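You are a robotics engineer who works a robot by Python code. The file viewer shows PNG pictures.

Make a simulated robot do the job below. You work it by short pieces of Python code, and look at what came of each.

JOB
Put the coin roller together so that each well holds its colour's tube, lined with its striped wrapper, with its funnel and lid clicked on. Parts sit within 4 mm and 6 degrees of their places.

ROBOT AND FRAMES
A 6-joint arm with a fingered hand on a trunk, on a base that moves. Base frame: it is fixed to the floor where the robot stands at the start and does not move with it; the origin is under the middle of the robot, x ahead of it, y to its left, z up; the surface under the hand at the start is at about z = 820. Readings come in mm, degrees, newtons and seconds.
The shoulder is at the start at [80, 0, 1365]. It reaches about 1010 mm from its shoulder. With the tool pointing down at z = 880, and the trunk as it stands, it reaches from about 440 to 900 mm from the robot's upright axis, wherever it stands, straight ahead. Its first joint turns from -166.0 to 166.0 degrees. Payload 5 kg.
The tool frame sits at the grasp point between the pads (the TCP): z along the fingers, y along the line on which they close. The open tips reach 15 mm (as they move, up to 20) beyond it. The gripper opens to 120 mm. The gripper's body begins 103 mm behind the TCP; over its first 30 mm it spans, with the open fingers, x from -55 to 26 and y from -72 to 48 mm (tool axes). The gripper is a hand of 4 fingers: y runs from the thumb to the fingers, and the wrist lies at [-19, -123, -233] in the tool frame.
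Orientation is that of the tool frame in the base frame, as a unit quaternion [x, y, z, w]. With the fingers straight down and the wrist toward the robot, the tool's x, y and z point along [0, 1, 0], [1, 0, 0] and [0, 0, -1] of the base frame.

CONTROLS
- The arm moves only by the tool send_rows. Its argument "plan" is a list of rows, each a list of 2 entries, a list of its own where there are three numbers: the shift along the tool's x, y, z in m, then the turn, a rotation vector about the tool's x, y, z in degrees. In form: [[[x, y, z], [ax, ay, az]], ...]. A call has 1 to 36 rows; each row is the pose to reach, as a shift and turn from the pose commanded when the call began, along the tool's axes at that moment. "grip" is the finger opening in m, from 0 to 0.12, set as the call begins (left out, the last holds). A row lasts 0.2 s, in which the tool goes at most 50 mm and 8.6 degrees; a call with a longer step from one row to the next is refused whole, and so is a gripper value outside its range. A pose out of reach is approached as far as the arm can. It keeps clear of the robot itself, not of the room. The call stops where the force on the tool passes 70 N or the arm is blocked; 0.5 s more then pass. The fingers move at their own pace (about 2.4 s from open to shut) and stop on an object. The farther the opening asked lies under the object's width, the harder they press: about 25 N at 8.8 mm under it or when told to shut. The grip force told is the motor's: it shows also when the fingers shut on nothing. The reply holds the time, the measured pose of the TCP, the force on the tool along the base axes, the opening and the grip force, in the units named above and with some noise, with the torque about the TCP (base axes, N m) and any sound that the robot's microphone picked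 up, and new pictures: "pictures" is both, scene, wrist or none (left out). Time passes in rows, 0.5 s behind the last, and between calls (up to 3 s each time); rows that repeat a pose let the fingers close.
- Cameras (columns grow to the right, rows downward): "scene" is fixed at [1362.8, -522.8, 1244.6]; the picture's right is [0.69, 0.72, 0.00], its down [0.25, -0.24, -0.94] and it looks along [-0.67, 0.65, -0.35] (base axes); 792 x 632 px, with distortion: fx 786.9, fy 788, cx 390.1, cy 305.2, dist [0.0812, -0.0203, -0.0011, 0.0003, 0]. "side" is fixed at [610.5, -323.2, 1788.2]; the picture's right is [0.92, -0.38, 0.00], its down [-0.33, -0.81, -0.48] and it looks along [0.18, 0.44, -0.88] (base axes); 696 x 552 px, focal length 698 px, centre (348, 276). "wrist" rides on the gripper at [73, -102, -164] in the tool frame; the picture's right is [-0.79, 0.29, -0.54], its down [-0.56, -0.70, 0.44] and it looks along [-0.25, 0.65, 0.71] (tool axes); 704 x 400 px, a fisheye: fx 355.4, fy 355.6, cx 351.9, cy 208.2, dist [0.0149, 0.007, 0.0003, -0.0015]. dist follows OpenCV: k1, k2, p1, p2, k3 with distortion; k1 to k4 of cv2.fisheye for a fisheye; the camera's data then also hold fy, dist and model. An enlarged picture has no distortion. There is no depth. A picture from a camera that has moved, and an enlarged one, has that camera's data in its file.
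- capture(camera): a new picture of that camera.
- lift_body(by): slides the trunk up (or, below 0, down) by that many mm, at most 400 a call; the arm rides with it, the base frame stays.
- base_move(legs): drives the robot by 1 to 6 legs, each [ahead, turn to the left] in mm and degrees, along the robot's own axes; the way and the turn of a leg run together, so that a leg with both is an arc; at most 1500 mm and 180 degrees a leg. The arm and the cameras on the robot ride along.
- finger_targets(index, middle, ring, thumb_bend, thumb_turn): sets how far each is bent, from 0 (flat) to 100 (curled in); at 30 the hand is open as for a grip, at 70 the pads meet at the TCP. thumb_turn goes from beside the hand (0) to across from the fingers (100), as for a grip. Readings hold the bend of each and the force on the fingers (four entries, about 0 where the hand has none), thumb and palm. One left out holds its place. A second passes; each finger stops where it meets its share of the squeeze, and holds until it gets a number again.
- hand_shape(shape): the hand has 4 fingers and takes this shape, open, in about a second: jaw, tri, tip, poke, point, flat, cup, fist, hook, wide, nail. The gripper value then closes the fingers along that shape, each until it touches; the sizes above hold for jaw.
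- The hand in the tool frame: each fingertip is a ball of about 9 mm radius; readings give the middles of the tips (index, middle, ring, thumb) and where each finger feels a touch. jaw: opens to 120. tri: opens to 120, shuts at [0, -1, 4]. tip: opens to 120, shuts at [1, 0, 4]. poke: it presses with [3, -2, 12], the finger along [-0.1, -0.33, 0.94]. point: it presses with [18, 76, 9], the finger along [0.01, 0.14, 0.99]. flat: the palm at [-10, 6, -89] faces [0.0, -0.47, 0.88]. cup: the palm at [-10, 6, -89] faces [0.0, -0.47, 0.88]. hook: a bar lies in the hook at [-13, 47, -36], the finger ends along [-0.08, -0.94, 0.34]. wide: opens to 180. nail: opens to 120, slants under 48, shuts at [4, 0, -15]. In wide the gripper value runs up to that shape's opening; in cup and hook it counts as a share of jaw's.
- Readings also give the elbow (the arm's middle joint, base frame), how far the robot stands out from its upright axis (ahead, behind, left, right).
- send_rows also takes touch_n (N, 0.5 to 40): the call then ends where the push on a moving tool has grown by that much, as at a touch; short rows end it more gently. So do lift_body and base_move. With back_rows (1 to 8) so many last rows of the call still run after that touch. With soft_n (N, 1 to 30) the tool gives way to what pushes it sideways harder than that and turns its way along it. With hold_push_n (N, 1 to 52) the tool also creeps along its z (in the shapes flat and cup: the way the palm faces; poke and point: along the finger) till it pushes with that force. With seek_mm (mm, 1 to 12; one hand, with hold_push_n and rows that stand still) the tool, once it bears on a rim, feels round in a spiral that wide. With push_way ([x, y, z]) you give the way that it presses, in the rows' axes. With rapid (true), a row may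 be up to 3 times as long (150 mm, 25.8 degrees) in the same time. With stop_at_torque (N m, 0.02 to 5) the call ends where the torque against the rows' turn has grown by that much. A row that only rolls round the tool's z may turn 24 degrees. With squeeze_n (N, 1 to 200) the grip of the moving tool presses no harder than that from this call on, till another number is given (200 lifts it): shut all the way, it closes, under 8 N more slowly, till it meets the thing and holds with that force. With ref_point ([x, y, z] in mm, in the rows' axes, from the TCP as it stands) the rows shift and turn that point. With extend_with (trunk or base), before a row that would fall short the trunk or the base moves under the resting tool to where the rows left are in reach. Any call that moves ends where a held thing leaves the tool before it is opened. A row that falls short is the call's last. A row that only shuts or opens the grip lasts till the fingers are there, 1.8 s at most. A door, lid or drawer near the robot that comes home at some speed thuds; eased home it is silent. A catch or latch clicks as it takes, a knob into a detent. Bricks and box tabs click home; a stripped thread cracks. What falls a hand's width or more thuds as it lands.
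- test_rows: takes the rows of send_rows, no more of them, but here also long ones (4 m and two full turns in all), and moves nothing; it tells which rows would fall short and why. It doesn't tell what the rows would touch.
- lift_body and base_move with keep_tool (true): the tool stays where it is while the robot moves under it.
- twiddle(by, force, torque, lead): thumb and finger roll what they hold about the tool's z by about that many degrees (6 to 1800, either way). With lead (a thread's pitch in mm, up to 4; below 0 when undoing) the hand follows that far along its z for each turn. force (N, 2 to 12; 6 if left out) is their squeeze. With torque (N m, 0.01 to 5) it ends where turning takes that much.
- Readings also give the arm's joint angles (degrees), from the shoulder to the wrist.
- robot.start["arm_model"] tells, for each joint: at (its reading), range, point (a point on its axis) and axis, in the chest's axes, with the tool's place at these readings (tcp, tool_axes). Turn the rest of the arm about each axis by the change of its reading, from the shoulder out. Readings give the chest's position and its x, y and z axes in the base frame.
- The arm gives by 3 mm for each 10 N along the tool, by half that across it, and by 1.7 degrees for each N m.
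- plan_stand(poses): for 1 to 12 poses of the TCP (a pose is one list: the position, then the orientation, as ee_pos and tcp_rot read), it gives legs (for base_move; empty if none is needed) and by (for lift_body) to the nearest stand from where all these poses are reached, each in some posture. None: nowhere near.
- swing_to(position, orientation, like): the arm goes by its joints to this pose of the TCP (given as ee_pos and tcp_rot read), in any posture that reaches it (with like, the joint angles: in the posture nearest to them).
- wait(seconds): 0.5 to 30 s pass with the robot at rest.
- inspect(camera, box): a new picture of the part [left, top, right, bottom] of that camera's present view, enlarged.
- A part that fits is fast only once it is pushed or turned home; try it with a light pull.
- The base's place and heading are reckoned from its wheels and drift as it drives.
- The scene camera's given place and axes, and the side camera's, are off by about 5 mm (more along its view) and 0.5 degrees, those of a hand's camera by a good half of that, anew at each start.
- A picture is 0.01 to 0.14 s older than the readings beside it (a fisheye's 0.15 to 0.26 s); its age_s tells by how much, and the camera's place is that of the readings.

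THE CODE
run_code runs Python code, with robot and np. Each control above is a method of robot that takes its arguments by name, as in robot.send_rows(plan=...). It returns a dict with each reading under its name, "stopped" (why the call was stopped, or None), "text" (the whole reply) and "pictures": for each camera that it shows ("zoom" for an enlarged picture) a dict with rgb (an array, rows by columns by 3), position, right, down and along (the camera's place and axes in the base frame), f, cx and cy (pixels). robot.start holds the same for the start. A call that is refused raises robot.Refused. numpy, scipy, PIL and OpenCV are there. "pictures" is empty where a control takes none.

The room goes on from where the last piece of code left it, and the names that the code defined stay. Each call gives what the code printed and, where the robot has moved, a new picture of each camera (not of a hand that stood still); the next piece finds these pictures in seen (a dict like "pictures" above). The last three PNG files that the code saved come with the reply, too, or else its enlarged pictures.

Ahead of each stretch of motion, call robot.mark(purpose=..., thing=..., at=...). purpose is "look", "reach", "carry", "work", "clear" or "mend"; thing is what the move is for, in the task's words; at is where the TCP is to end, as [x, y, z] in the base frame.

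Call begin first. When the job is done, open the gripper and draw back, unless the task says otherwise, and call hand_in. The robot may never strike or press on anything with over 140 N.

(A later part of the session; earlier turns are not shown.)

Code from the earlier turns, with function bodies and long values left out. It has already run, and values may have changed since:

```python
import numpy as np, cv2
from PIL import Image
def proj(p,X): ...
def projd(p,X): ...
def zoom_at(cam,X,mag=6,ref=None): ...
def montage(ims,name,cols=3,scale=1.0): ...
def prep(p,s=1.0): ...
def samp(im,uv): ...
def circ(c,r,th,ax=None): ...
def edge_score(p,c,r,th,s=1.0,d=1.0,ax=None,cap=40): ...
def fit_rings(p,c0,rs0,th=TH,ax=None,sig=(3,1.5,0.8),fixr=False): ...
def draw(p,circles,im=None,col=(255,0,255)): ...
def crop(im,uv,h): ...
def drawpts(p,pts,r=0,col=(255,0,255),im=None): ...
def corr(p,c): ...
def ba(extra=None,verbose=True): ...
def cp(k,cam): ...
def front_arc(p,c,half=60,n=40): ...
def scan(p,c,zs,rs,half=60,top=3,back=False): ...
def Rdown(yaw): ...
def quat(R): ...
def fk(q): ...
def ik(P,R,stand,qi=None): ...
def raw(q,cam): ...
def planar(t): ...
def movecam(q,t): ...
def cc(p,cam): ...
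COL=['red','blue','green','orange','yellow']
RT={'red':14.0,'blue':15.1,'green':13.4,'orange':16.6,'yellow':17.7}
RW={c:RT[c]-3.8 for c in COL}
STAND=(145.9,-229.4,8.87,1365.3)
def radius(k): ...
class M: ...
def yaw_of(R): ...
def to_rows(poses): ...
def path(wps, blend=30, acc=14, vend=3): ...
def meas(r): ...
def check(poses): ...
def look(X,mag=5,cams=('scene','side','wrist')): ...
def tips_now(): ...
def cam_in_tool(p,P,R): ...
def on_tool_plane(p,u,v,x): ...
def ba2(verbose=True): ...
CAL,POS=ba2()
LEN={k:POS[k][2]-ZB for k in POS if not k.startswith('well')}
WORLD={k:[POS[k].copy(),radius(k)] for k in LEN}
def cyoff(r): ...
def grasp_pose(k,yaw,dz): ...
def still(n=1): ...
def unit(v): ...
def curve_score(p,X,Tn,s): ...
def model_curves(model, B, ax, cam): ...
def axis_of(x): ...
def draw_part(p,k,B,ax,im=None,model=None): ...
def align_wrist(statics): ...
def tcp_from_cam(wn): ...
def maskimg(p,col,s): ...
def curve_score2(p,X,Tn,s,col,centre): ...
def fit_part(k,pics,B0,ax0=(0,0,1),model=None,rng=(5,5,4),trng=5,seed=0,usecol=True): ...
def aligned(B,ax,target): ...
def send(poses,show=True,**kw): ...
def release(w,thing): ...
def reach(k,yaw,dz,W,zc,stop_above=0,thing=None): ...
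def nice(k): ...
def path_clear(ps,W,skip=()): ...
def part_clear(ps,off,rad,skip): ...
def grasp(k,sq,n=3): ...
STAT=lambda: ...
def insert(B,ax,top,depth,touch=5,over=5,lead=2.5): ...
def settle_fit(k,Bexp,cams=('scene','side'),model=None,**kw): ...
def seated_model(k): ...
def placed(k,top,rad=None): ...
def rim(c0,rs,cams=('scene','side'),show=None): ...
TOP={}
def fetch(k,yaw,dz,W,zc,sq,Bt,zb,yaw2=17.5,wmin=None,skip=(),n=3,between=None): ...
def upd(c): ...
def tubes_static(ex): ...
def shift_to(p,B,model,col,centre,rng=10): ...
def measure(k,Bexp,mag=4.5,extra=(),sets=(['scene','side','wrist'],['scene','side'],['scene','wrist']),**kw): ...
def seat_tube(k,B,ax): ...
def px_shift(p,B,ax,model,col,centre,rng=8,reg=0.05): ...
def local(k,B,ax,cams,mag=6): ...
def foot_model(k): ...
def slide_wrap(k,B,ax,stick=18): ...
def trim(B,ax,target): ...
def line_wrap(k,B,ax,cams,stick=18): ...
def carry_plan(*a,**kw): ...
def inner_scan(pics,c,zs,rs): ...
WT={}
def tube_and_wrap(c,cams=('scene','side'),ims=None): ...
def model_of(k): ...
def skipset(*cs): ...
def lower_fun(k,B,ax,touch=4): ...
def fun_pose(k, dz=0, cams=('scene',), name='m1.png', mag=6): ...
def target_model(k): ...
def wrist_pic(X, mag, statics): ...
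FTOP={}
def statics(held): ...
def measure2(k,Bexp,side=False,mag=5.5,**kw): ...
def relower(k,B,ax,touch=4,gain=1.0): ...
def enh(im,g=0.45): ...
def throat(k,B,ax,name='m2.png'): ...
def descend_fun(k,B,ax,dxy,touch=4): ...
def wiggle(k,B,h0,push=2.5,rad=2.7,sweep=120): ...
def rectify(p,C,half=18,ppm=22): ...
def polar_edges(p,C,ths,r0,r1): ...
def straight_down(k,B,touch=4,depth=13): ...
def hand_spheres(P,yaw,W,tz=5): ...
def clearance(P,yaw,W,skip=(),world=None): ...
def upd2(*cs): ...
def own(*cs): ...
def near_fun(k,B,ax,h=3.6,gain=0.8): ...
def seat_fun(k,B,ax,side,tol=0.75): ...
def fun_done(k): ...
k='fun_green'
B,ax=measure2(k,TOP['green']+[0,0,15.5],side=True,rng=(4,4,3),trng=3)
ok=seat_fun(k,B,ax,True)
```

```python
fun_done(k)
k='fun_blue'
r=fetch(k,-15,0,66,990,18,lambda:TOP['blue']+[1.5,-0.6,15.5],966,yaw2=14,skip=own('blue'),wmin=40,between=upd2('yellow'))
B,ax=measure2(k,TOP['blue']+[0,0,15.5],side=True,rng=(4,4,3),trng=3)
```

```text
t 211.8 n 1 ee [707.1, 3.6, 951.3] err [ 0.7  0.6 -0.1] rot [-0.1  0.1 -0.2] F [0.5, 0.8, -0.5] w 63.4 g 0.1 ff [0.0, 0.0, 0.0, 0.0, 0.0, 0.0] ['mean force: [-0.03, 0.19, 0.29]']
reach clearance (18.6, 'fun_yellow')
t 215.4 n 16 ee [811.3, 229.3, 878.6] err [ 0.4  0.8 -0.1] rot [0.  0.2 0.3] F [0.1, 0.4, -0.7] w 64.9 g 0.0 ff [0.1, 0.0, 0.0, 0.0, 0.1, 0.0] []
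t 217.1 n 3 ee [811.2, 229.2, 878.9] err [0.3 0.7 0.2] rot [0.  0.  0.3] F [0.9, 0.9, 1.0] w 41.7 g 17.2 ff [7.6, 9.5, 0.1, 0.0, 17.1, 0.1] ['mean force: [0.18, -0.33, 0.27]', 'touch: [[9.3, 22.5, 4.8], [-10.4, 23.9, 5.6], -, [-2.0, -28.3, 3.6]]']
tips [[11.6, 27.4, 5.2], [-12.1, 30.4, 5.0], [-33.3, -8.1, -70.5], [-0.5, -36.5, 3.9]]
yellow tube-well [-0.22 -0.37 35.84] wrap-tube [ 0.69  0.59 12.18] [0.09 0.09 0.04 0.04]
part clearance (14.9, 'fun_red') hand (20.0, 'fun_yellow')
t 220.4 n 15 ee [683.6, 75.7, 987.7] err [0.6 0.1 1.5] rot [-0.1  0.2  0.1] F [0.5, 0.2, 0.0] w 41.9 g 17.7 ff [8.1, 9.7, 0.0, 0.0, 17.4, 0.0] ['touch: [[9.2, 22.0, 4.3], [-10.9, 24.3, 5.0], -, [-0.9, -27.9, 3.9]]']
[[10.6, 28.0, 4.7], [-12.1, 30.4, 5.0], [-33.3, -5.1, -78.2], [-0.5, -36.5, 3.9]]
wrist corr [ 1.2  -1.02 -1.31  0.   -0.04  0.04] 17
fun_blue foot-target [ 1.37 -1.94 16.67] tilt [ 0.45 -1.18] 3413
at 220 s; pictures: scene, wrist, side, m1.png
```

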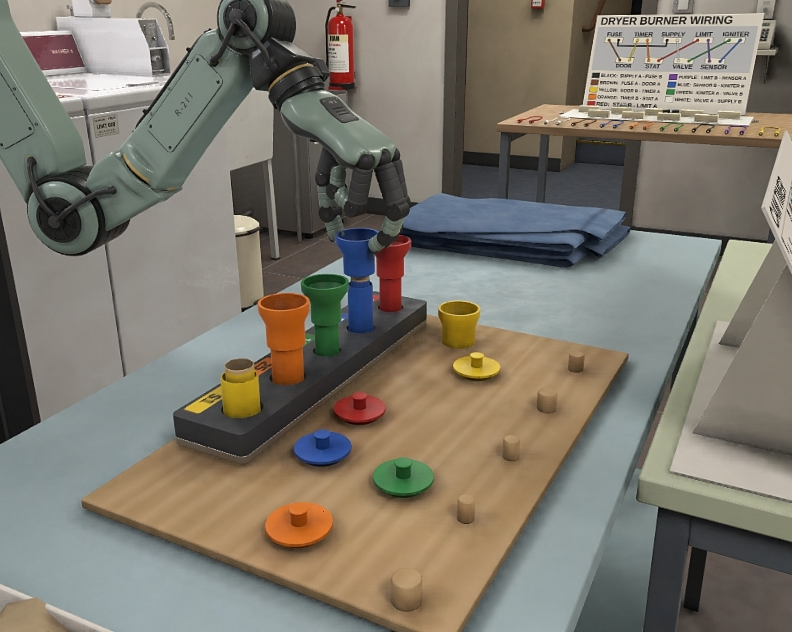

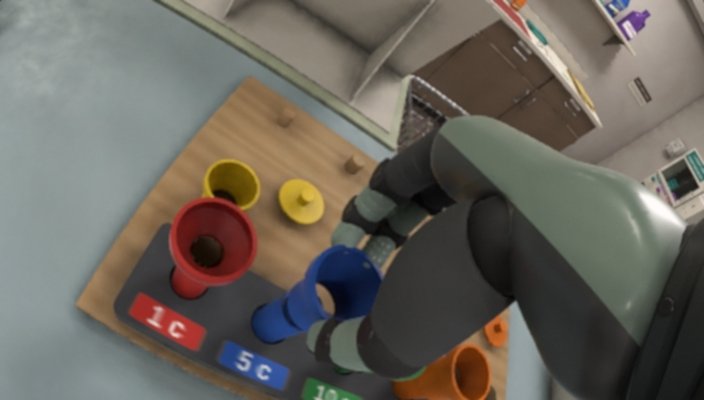

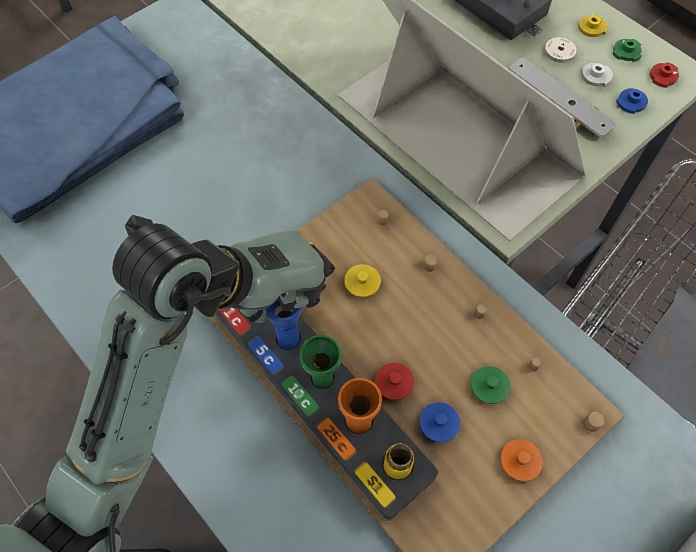

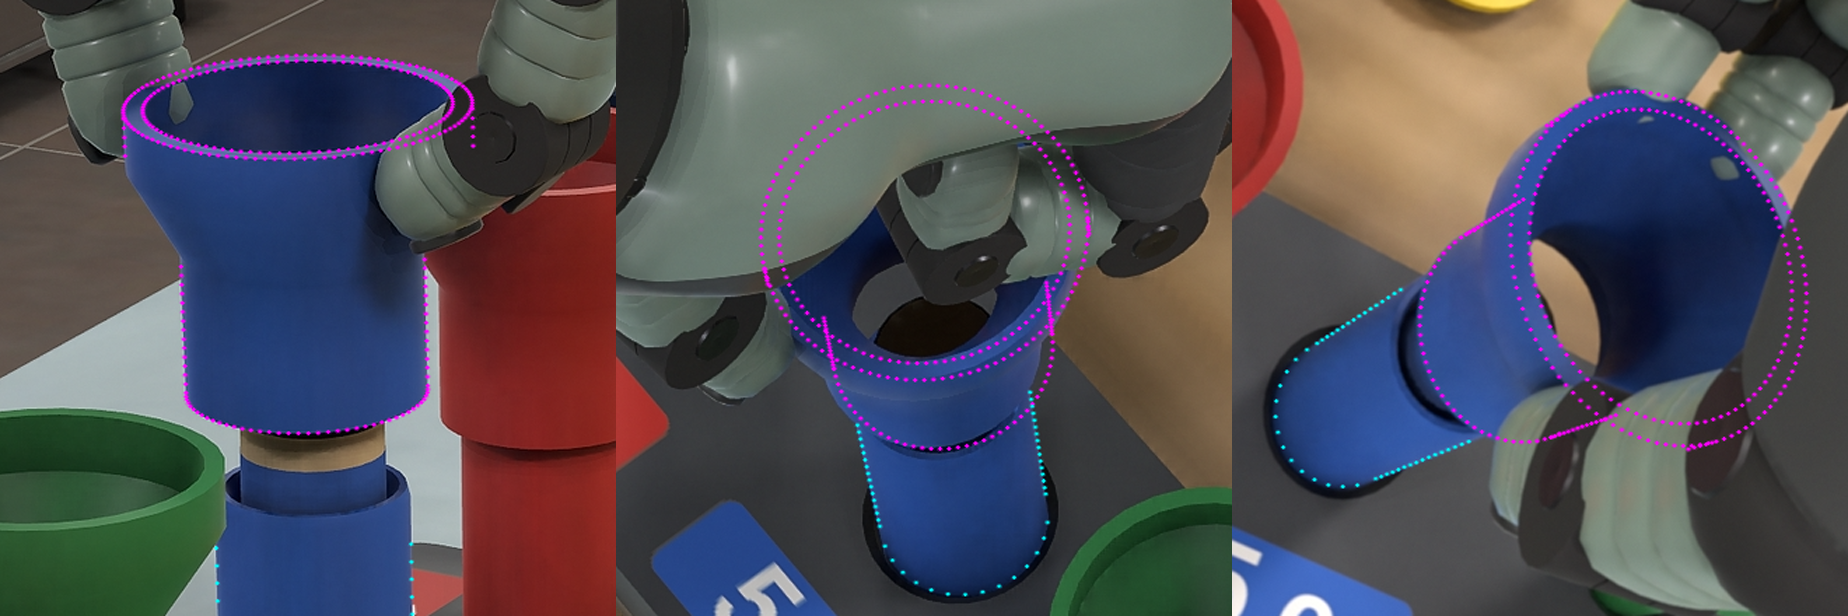

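```python
for seed in(1,2):
    B2,ax2=fit_part(k,[M.L['scene'],M.L['side']],TOP['blue']+[0,-0.5,16],rng=(3,3,2),trng=2,seed=seed)
    print((B2-TOP['blue']).round(2),np.degrees(ax2[:2]).round(2),fit_part.score)
montage([cv2.resize(crop(draw_part(M.L[c],k,B2,ax2),proj(M.L[c],B2+ax2*15),220),None,fx=1.4,fy=1.4,interpolation=cv2.INTER_CUBIC) for c in M.L],'m1.png',3)
```

```text
[-0.3  -0.58 16.01] [ 0.38 -1.22] 2774.8100037740346
[-0.3  -0.57 16.01] [ 0.4  -1.23] 2774.7073174914876
at 220 s; pictures: m1.png
```

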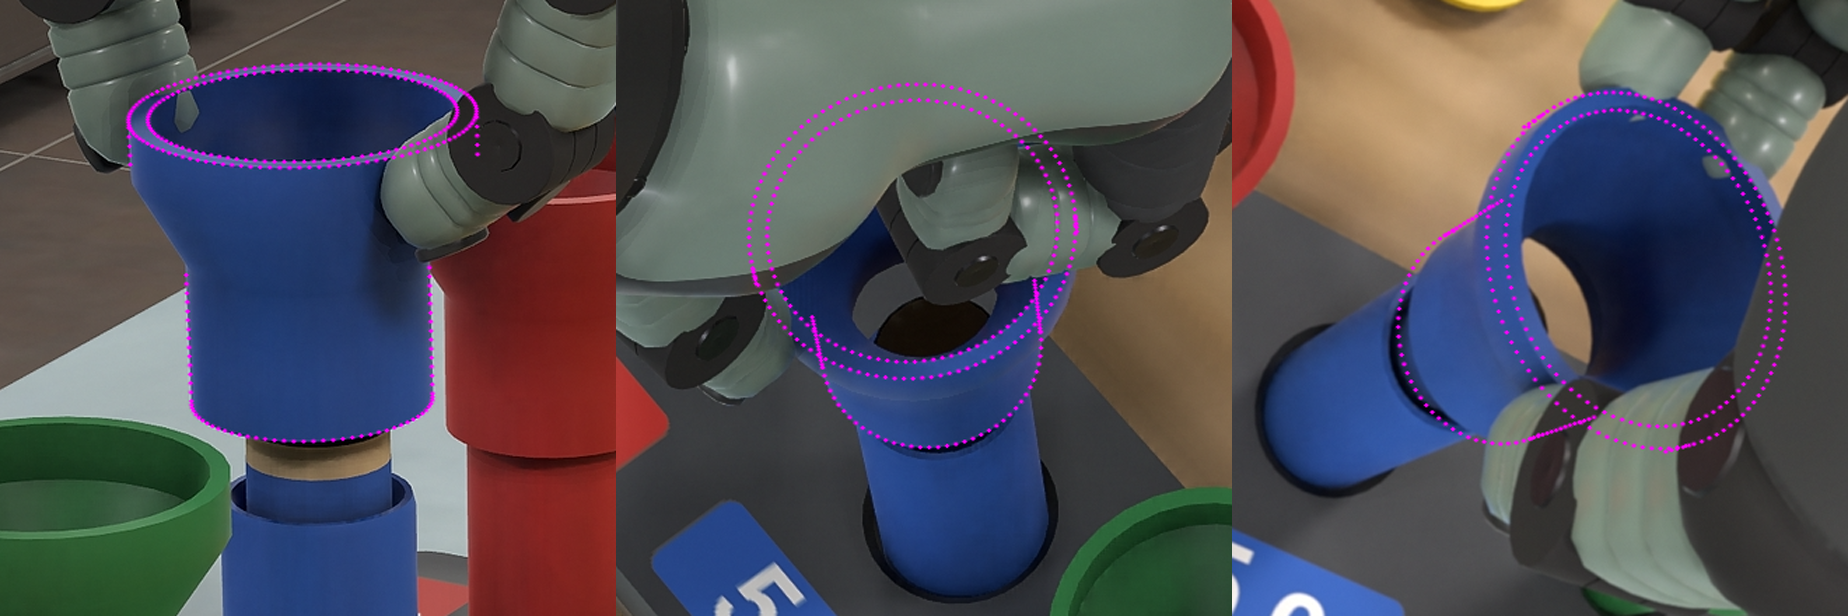

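```python
_measure2=measure2
def measure2(k,Bexp,side=False,mag=5.5,**kw):
    if not side:return _measure2(k,Bexp,False,mag,**kw)
    Bexp=np.array(Bexp,float);X=Bexp+[0,0,LEN[k]*.3];Lk=look(X,mag,('scene','side'))
    B,ax=fit_part(k,list(Lk.values()),Bexp,**kw);tb,tm,_,_=target_model(k);ims=[]
    print(k,'foot-target',(B-tb).round(2),'tilt',np.degrees(ax[:2]).round(2),round(fit_part.score))
    for c in Lk:
        im=draw_part(Lk[c],k,B,ax,model=kw.get('model'))
        for u,v in proj(Lk[c],model_curves(tm,np.array(tb,float),np.array([0,0,1.]),Lk[c]['position'])[0])[::2]:cv2.circle(im,(int(u*16),int(v*16)),12,(0,255,255),-1,cv2.LINE_AA,4)
        ims.append(cv2.resize(crop(im,proj(Lk[c],X),220),None,fx=1.4,fy=1.4,interpolation=cv2.INTER_CUBIC))
    montage(ims,'m1.png',len(ims));M.L=Lk
    return B,ax
ok=seat_fun(k,B2,ax2,True);print(ok)
```

```text
t 221.5 n 5 ee [683.3, 77.3, 973.5] err [-0.1  0.7 -0.3] rot [-0.3  0.  -0. ] F [0.3, 0.1, -1.0] w 41.9 g 18.2 ff [8.1, 9.7, 0.0, 0.0, 17.3, 0.1] ['touch: [[8.9, 21.4, 5.4], [-11.4, 24.2, 5.1], -, [-1.1, -27.9, 4.1]]']
fun_blue foot-target [ 0.52 -0.7   4.05] tilt [ 0.03 -0.15] 2629
throat-wrapper [-0.31 -0.29] foot-tube [ 0.52 -0.7 ]
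t 224.2 n 10 ee [684.8, 78.3, 961.2] err [1.4 1.7 5.1] rot [-0.3  0.  -0. ] F [0.7, 0.2, 0.8] w 42.6 g 18.2 ff [7.1, 11.7, 0.1, 0.1, 18.4, 0.1] ['touch: [[9.1, 22.2, 4.3], [-9.8, 23.7, 4.8], -, [-1.9, -28.4, 2.7]]', 'heard: snap', 'stopped in row 10: the force on the tool changed by as much as was asked; the commanded pose now lies on the r']
foot below rim (by reading) 8.5 [-0.01, 0.0, 0.0]
fun_blue foot-target [ 0.51 -0.96 -9.59] tilt [ 0.32 -0.2 ] 2488
True
at 224 s; pictures: scene, wrist, side, m1.png
```

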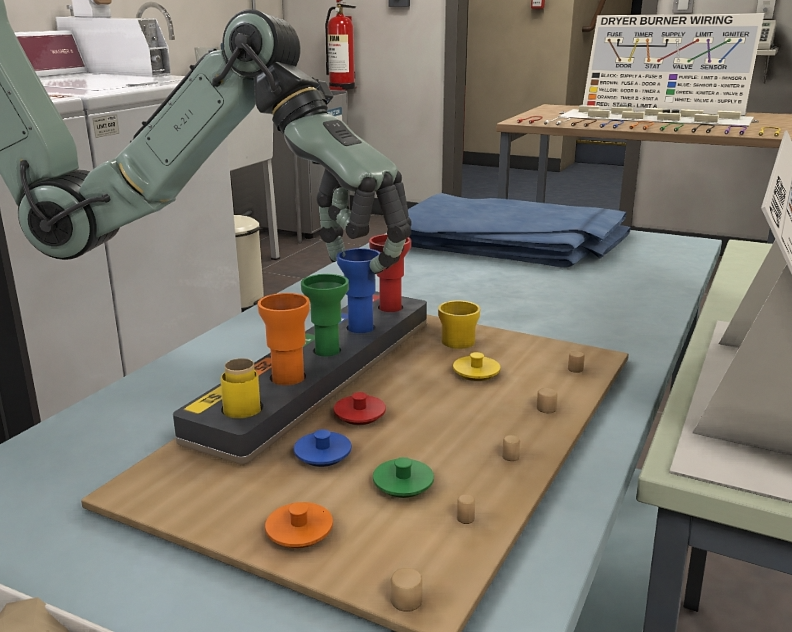

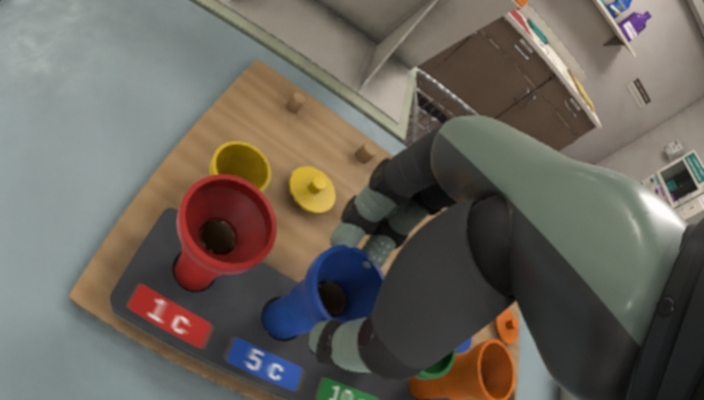

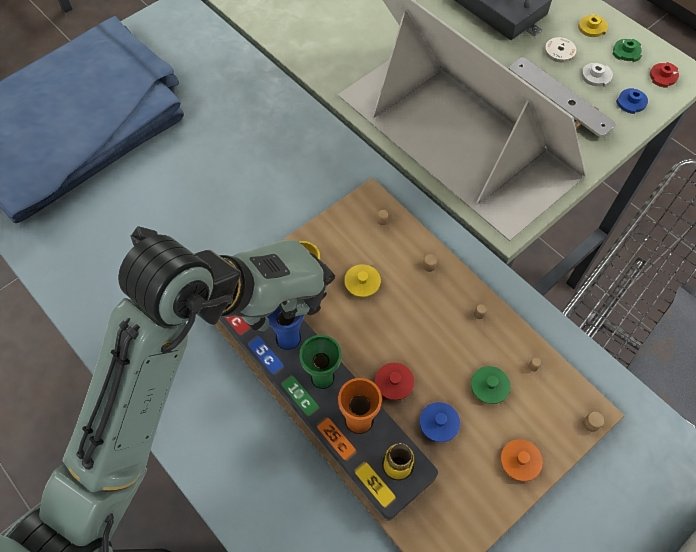

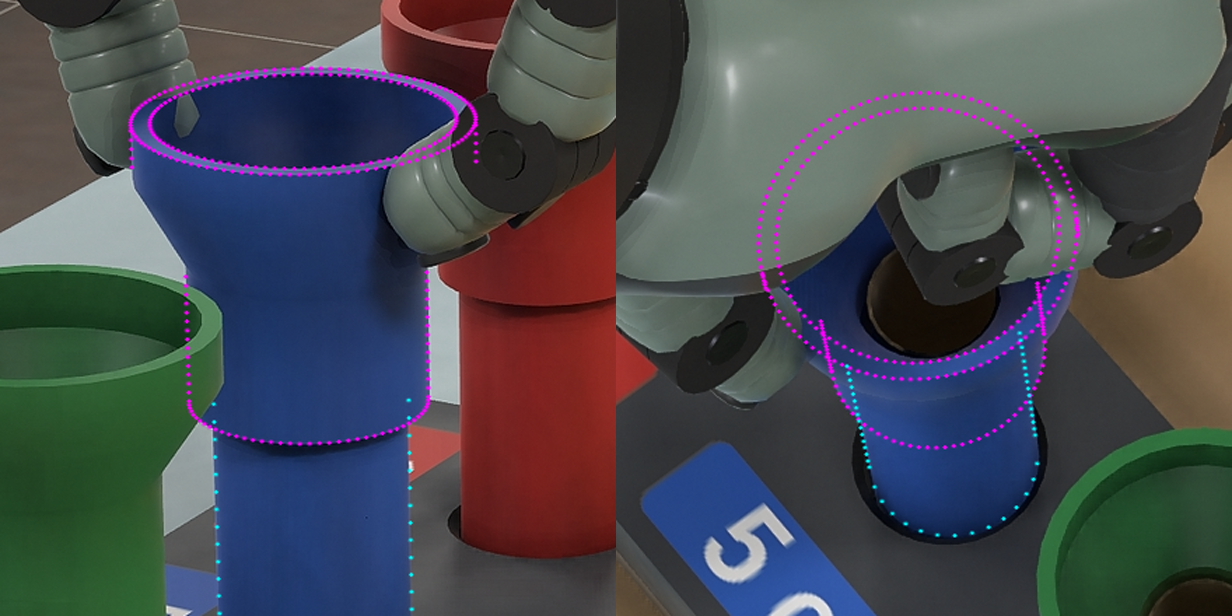

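```python
FTOP['blue']=M.B+M.ax*LEN[k];placed(k,FTOP['blue'])
_hs=hand_spheres
def hand_spheres(P,yaw,W,tz=5):
    R=Rdown(yaw);L=_hs(P,yaw,W)
    E=[((0,-42-W*.1,-58),16),((0,-46,-80),20),((0,-48,-105),24),((-33,-6,-72),11),((-34,22,-70),13),((-34,15,-100),14),((11,30,-100),14),((-11,30,-100),14),((-19,-81,-177),48),((-19,-123,-233),60),((73,-102,-164),28),((-15,-62,-140),34)]
    E+=[((x,y,-121),18) for x in(-42,-15,11) for y in(-54,-25,3,30)]
    return L+[(R@np.array(c,float)+P,r_) for c,r_ in E]
# overlay on the present scene picture
ps_=cc(robot.inspect(camera='scene',box=[200,0,480,330])['pictures']['zoom'],'scene');im=ps_['rgb'].copy()
for c,r_ in hand_spheres(M.P,yaw_of(M.R),42):im=drawpts(ps_,[c],r_,im=im)
Image.fromarray(im).save('m1.png')
k='fun_yellow';print(k,[(yaw,)+clearance(POS[k],yaw,65,[k]) for yaw in(-45,-30,-15,0)],[int(ik(POS[k],Rdown(y),STAND)[0][4]) for y in(-45,-30,-15)])
w2=dict(WORLD);w2['fun_yellow']=[TOP['yellow']+[0,0,37.3],27]
for k in ['lid_'+c for c in COL]:
    for nm,w_ in(('now',WORLD),('with yellow',w2)):
        print(k,nm,[(yaw,clearance(POS[k]+[0,0,1],yaw,26,[k]+(['fun_yellow'] if nm=='now' else []),w_)[0]) for yaw in(-70,-45,-20,0,17,45,60,75,90,105)])
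    print('   ik',[(yaw,)+tuple(int(a) for a in (lambda s:(s[1],s[0][2],s[0][3],s[0][4],s[0][5],s[2][2][2]))(ik(POS[k],Rdown(yaw),STAND))) for yaw in(-45,17,60,75,90)])
```

```text
fun_yellow [(-45, 22.7, 'fun_red'), (-30, 20.9, 'base'), (-15, 13.1, 'base'), (0, 8.0, 'base')] [-101, -95, -89]
lid_red now [(-70, 7.2), (-45, 8.3), (-20, 4.6), (0, -2.7), (17, -11.1), (45, -9.3), (60, -0.7), (75, 10.7), (90, 23.0), (105, 23.5)]
lid_red with yellow [(-70, 7.2), (-45, 8.3), (-20, 4.6), (0, -2.7), (17, -11.1), (45, -9.3), (60, -0.7), (75, 10.7), (90, 23.0), (105, 23.5)]
   ik [(-45, 0, 84, -35, -95, 65, 1012), (17, 0, 96, 0, -76, -1, 987), (60, 0, 85, 28, -85, -48, 1010), (75, 0, 77, 34, -91, -63, 1027), (90, 0, 69, 37, -96, -77, 1048)]
lid_blue now [(-70, 14.0), (-45, 14.4), (-20, 14.7), (0, 13.0), (17, 11.7), (45, 14.8), (60, 19.1), (75, 25.0), (90, 26.5), (105, 26.6)]
lid_blue with yellow [(-70, 14.0), (-45, 14.4), (-20, 14.7), (0, 4.1), (17, -2.6), (45, 2.8), (60, 12.3), (75, 23.8), (90, 26.5), (105, 26.6)]
   ik [(-45, 0, 84, -32, -91, 58, 1011), (17, 0, 93, 6, -76, -10, 994), (60, 0, 78, 31, -87, -56, 1026), (75, 0, 69, 35, -92, -71, 1047), (90, 0, 59, 37, -97, -85, 1074)]
lid_green now [(-70, 39.7), (-45, 25.7), (-20, 16.3), (0, 18.0), (17, 15.9), (45, 23.6), (60, 32.4), (75, 40.2), (90, 46.3), (105, 49.0)]
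lid_green with yellow [(-70, 39.7), (-45, 25.7), (-20, 16.3), (0, 18.0), (17, 15.9), (45, 23.6), (60, 32.4), (75, 40.2), (90, 46.3), (105, 49.0)]
   ik [(-45, 0, 58, -32, -81, 63, 1076), (17, 0, 70, 6, -67, -10, 1044), (60, 0, 49, 32, -75, -62, 1103), (75, 0, 30, 36, -76, -80, 1157), (90, 12, 11, 37, -75, -99, 1216)]
lid_orange now [(-70, 66.3), (-45, 63.4), (-20, 54.8), (0, 55.6), (17, 54.3), (45, 56.1), (60, 51.6), (75, 49.9), (90, 50.1), (105, 51.2)]
lid_orange with yellow [(-70, 66.3), (-45, 63.4), (-20, 54.8), (0, 55.6), (17, 54.3), (45, 56.1), (60, 51.6), (75, 49.9), (90, 50.1), (105, 51.2)]
   ik [(-45, 0, 70, -29, -80, 52, 1045), (17, 0, 75, 13, -70, -21, 1033), (60, 0, 51, 34, -81, -70, 1097), (75, 0, 33, 37, -83, -87, 1148), (90, 9, 11, 36, -80, -106, 1216)]
lid_yellow now [(-70, 64.5), (-45, 51.4), (-20, 41.0), (0, 36.3), (17, 35.8), (45, 32.7), (60, 30.8), (75, 34.4), (90, 45.7), (105, 55.7)]
lid_yellow with yellow [(-70, 64.5), (-45, 51.4), (-20, 41.0), (0, 36.3), (17, 35.8), (45, 32.7), (60, 30.8), (75, 34.4), (90, 45.7), (105, 55.7)]
   ik [(-45, 0, 50, -36, -90, 83, 1101), (17, 0, 77, -9, -70, 14, 1029), (60, 0, 68, 22, -72, -37, 1050), (75, 0, 60, 29, -76, -54, 1073), (90, 0, 47, 34, -80, -71, 1106)]
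at 224 s; pictures: m1.png
```

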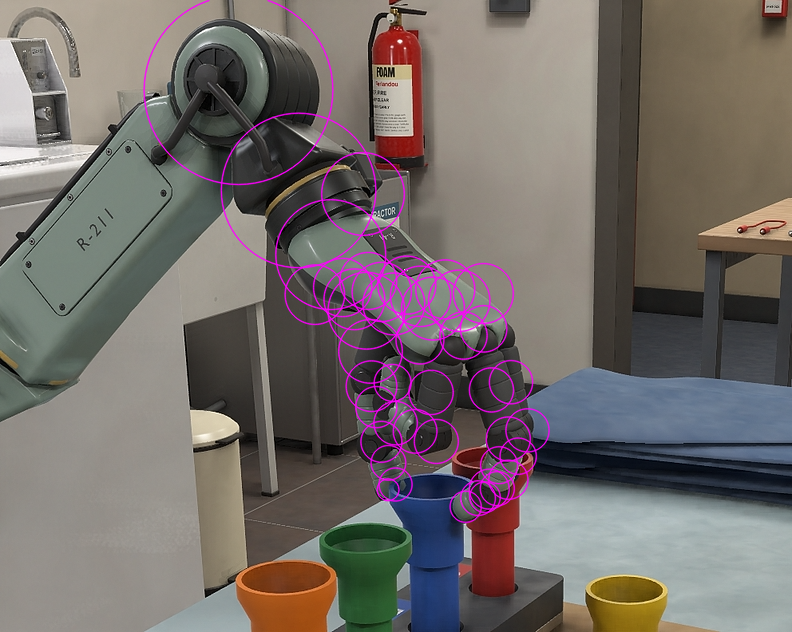

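```python
print(M.P,yaw_of(M.R),M.prev)
for k,v in WORLD.items():print(k,np.round(v[0],1),v[1])
print({k:np.round(v,1).tolist() for k,v in FTOP.items()})
print({k:np.round(v,1).tolist() for k,v in TOP.items()})
print({k:np.round(v,1).tolist() for k,v in WT.items()})
print(RT,RW)
from PIL import Image
a=robot.capture(camera='scene')['pictures']['scene'];b=robot.capture(camera='side')['pictures']['side']
Image.fromarray(a['rgb']).resize((1188,948)).save('a.png');Image.fromarray(b['rgb']).resize((1044,828)).save('b.png')
```

```text
[683.40499372  76.61396028 961.2       ] 14.000676380422666 fun_blue
tube_green [706.1   2.1 913.8] 13.4
tube_yellow [ 752.  -147.7  901.7] 17.7
tube_red [658.4 151.2 921.7] 14.0
tube_blue [681.8  77.  923.8] 15.1
tube_orange [728.9 -73.4 915.8] 16.6
wrap_blue [681.8  77.  935.9] 11.600000000000001
wrap_orange [728.3 -72.8 927.8] 13.100000000000001
wrap_red [658.1 151.6 933.8] 10.5
wrap_green [706.1   2.1 925.9] 9.900000000000002
wrap_yellow [ 752.2 -147.7  913.6] 14.2
fun_yellow [746.6 188.5 878.7] 27
fun_blue [683.1  75.  961.1] 27
fun_orange [728.3 -72.8 952.8] 27
fun_red [659.3 150.6 959. ] 27
fun_green [705.7   2.5 951. ] 27
lid_yellow [822.9 134.  854.9] 8
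lid_red [801.1 -33.3 854.9] 8
lid_blue [ 834.2 -111.7  854.9] 8
lid_green [924.9 -91.  854.9] 8
lid_orange [ 912.7 -201.4  854.9] 8
peg_red [965.3  16.6 849.7] 10.2
peg_blue [899.1 227.1 849.7] 11.3
peg_green [998.3 -88.6 849.7] 9.600000000000001
peg_orange [932.2 121.9 849.7] 12.8
peg_yellow [1031.3 -193.8  849.7] 13.899999999999999
{'orange': [728.3, -72.8, 952.8], 'red': [659.3, 150.6, 959.0], 'green': [705.7, 2.5, 951.0], 'blue': [683.1, 75.0, 961.1]}
{'green': [706.0, 2.2, 913.7], 'orange': [728.3, -72.8, 915.7], 'blue': [682.3, 76.2, 923.7], 'red': [658.3, 150.8, 921.6], 'yellow': [752.1, -147.7, 901.5]}
{'yellow': [752.8, -147.2, 913.7], 'orange': [728.3, -72.3, 927.8], 'green': [706.0, 2.4, 925.8], 'red': [658.4, 151.0, 933.8], 'blue': [683.1, 75.7, 935.9]}
{'red': 14.0, 'blue': 15.1, 'green': 13.4, 'orange': 16.6, 'yellow': 17.7} {'red': 10.2, 'blue': 11.3, 'green': 9.600000000000001, 'orange': 12.8, 'yellow': 13.899999999999999}
at 224 s; pictures: a.png, b.png
```

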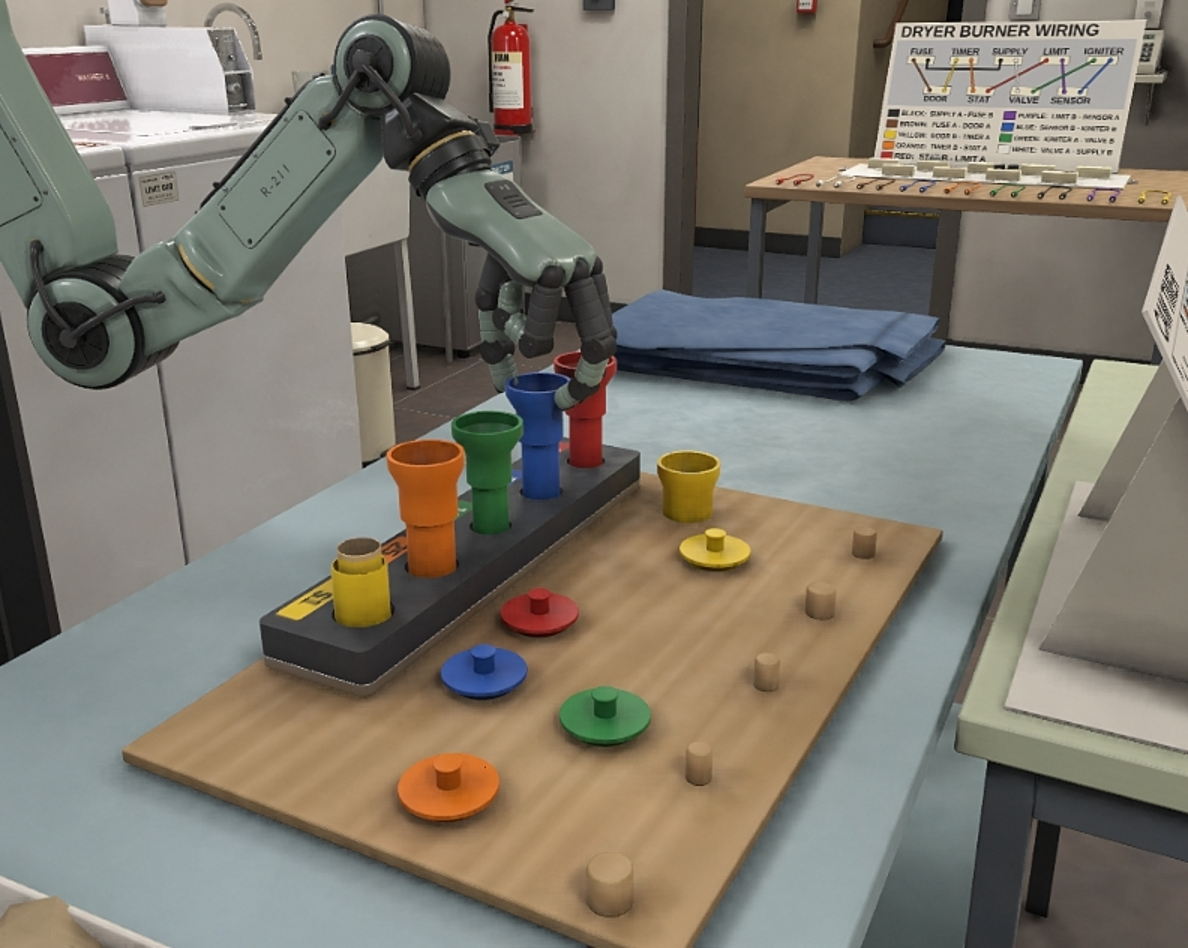

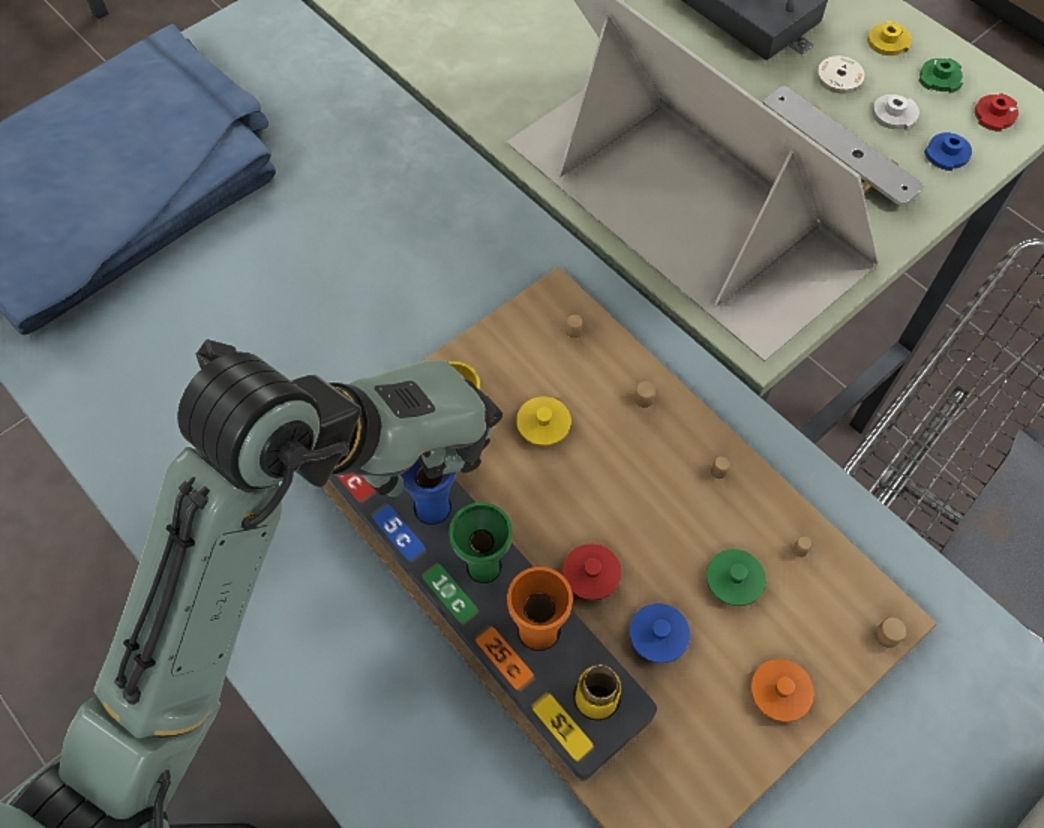

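```python
P0,R0=M.P.copy(),M.R.copy()
k='fun_yellow'
for yaw in(-30,-20,-10):
    G,R=grasp_pose(k,yaw,0)
    up=np.r_[M.P[:2],990];ov=np.r_[G[:2],990]
    ps=path([(up,Rdown(yaw_of(M.R)),25),(ov,R,46),(G,R,16)],blend=[7,87])
    print(yaw,len(ps),check(ps),path_clear(ps,66,[k,'fun_blue']+own('blue')),clearance(G,yaw,66,[k]))
    ps=path([(up,Rdown(yaw_of(M.R)),25),(ov,R,46),(G,R,16)],blend=[7,30])
    print(yaw,len(ps),check(ps),path_clear(ps,66,[k,'fun_blue']+own('blue')),clearance(G,yaw,66,[k]))
```

```text
-30 16 [] (12.9, 'fun_red') (20.2, 'base')
-30 16 [] (16.0, 'fun_red') (20.2, 'base')
-20 14 [] (11.4, 'fun_red') (14.5, 'base')
-20 15 [] (14.5, 'base') (14.5, 'base')
-10 13 [] (9.4, 'fun_red') (10.1, 'base')
-10 13 [] (10.1, 'base') (10.1, 'base')
at 224 s; pictures: none, as the robot has not moved
```

```python
release(64,'blue funnel')
k='fun_yellow'
fetch(k,-28,0,66,990,18,lambda:TOP['yellow']+[0.7,0.3,15.5],968,yaw2=10,skip=own('yellow','blue'),wmin=40)
B,ax=measure2(k,TOP['yellow']+[0,0,15.5],side=False,rng=(4,4,3),trng=3)
```

```text
t 225.7 n 1 ee [684.9, 78.3, 961.2] err [1.5 1.7 0. ] rot [-0.3  0.  -0. ] F [-0.2, 0.7, -0.3] w 64.4 g 0.0 ff [0.0, 0.1, 0.0, 0.0, 0.0, 0.0] ['mean force: [0.13, 0.1, 0.19]']
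reach clearance (13.3, 'fun_red')
t 229.1 n 15 ee [746.1, 188.9, 877.1] err [ 0.1 -0.2 -1.6] rot [-0.1 -0.1  0. ] F [0.6, -0.1, -0.4] w 65.9 g 0.0 ff [0.1, 0.0, 0.0, 0.0, 0.0, 0.0] []
t 230.8 n 3 ee [746.0, 188.8, 877.3] err [-0.  -0.3 -1.4] rot [-0.1 -0.1  0. ] F [0.3, 0.3, -0.6] w 43.9 g 18.1 ff [8.3, 9.3, 0.1, 0.0, 16.7, 0.0] ['mean force: [-0.04, 0.0, 0.04]', 'touch: [[10.1, 23.1, 5.3], [-9.2, 25.3, 4.5], -, [-2.0, -27.4, 3.0]]']
tips [[11.3, 30.0, 5.3], [-11.3, 31.1, 4.9], [-33.3, -7.0, -71.8], [0.5, -33.5, 2.7]]
part clearance (13.5, 'fun_blue') hand (24.1, 'base')
t 235.3 n 20 ee [752.4, -147.5, 962.5] err [ 0.5 -0.2 -1.5] rot [-0.1 -0.2  0.1] F [-0.8, 0.2, -0.4] w 43.9 g 18.5 ff [8.0, 8.6, 0.0, 0.1, 16.4, 0.0] ['touch: [[9.7, 22.9, 4.7], [-10.0, 24.5, 5.4], -, [-2.0, -27.1, 2.1]]']
[[12.3, 29.1, 4.7], [-12.9, 31.4, 4.8], [-32.7, -4.8, -78.3], [0.5, -33.5, 2.7]]
wrist corr [-1.31  2.73  0.31  0.12 -0.    0.2 ] 14
fun_yellow foot-target [-0.73 -1.4  15.44] tilt [-0.28 -0.26] 2653
at 235 s; pictures: scene, wrist, side, m1.png
```

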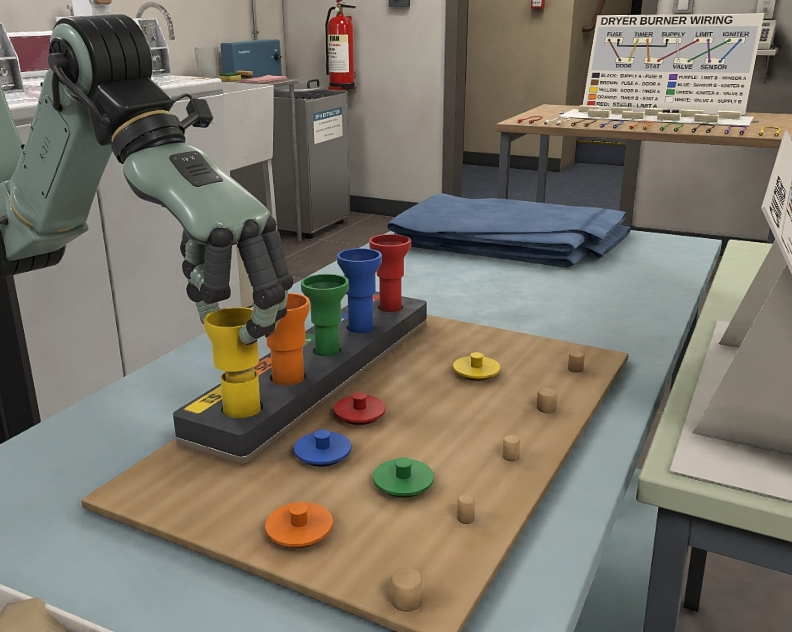

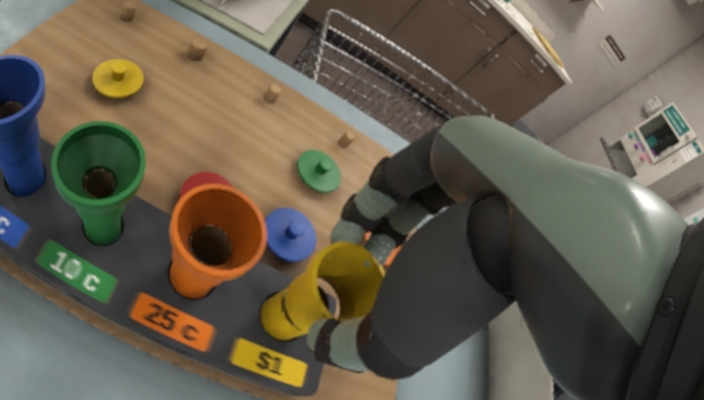

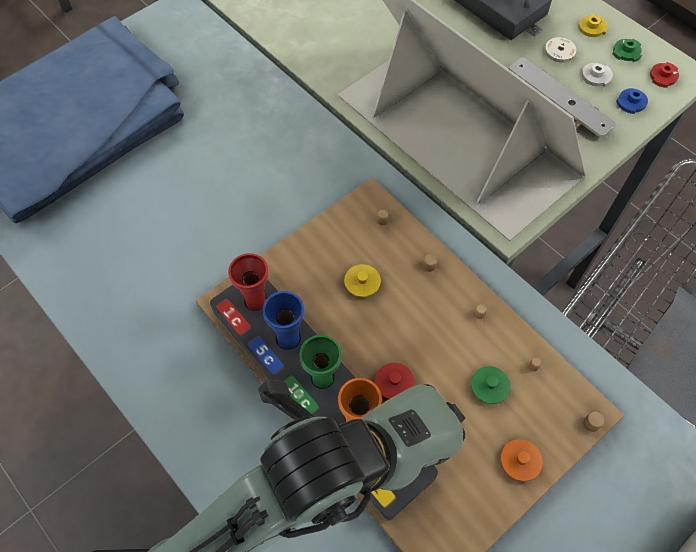

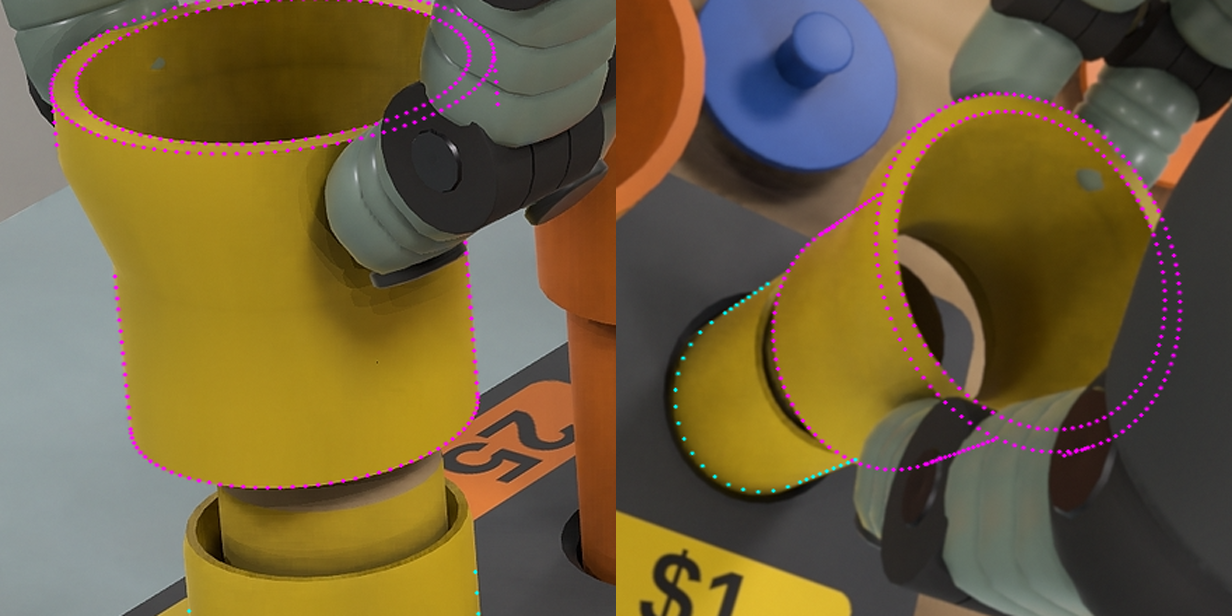

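```python
B,ax=measure2(k,TOP['yellow']+[0,0,15.5],side=False,rng=(3,3,3),trng=3)
robot.mark(purpose='work',thing='yellow funnel',at=(M.P-[0,0,25]).round().tolist())
ok=seat_fun(k,B,ax,False);print(ok)
```

```text
wrist corr [-1.29  2.64  0.34  0.11 -0.01  0.18] 14
fun_yellow foot-target [-0.7  -1.41 15.46] tilt [-0.27 -0.27] 2680
t 236.3 n 5 ee [753.6, -145.5, 950.7] err [ 0.7  0.3 -1.4] rot [-0.1 -0.2  0.1] F [0.1, 0.5, -0.4] w 43.9 g 17.8 ff [8.0, 8.5, 0.0, 0.0, 16.3, 0.1] ['touch: [[10.9, 22.7, 5.4], [-9.8, 25.2, 5.4], -, [-1.3, -26.9, 2.8]]']
wrist corr [-0.73  2.04 -1.9   0.1   0.02  0.17] 13
fun_yellow foot-target [ 0.61 -0.31  4.83] tilt [-0.31 -0.22] 2556
throat-wrapper [-0.14 -0.94] foot-tube [ 0.61 -0.31]
t 237.1 n 3 ee [753.8, -145.3, 950.5] err [ 0.9  0.  -0.4] rot [-0.1 -0.2  0.1] F [0.6, -0.5, -0.4] w 43.9 g 17.9 ff [8.0, 8.7, 0.0, 0.1, 16.2, 0.0] ['mean force: [-0.12, 0.15, -0.21]', 'touch: [[10.0, 23.4, 5.2], [-9.6, 24.9, 5.1], -, [-2.1, -26.9, 2.9]]']
wrist corr [-1.85  2.68 -0.41  0.07 -0.03  0.22] 13
fun_yellow foot-target [0.01 0.53 3.61] tilt [-0.16 -0.16] 2461
throat-wrapper [-0.71 -0.08] foot-tube [0.01 0.53]
t 239.3 n 9 ee [753.0, -147.0, 937.9] err [ 0.1 -1.7  2.2] rot [-0.1 -0.3  0.1] F [0.1, 0.8, 2.5] w 44.3 g 18.0 ff [8.3, 9.0, 0.0, 0.0, 16.7, 0.0] ['touch: [[10.9, 23.2, 4.4], [-10.1, 25.0, 4.5], -, [-0.6, -27.4, 3.0]]', 'heard: snap']
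foot below rim (by reading) 9.4 [0.0, 0.06, -0.03]
wrist corr [-0.7   1.1  -0.34  0.05 -0.04  0.27] 13
fun_yellow foot-target [ 0.58  0.21 -8.95] tilt [-0.2  -0.24] 2704
True
at 239 s; pictures: scene, wrist, side, m1.png
```

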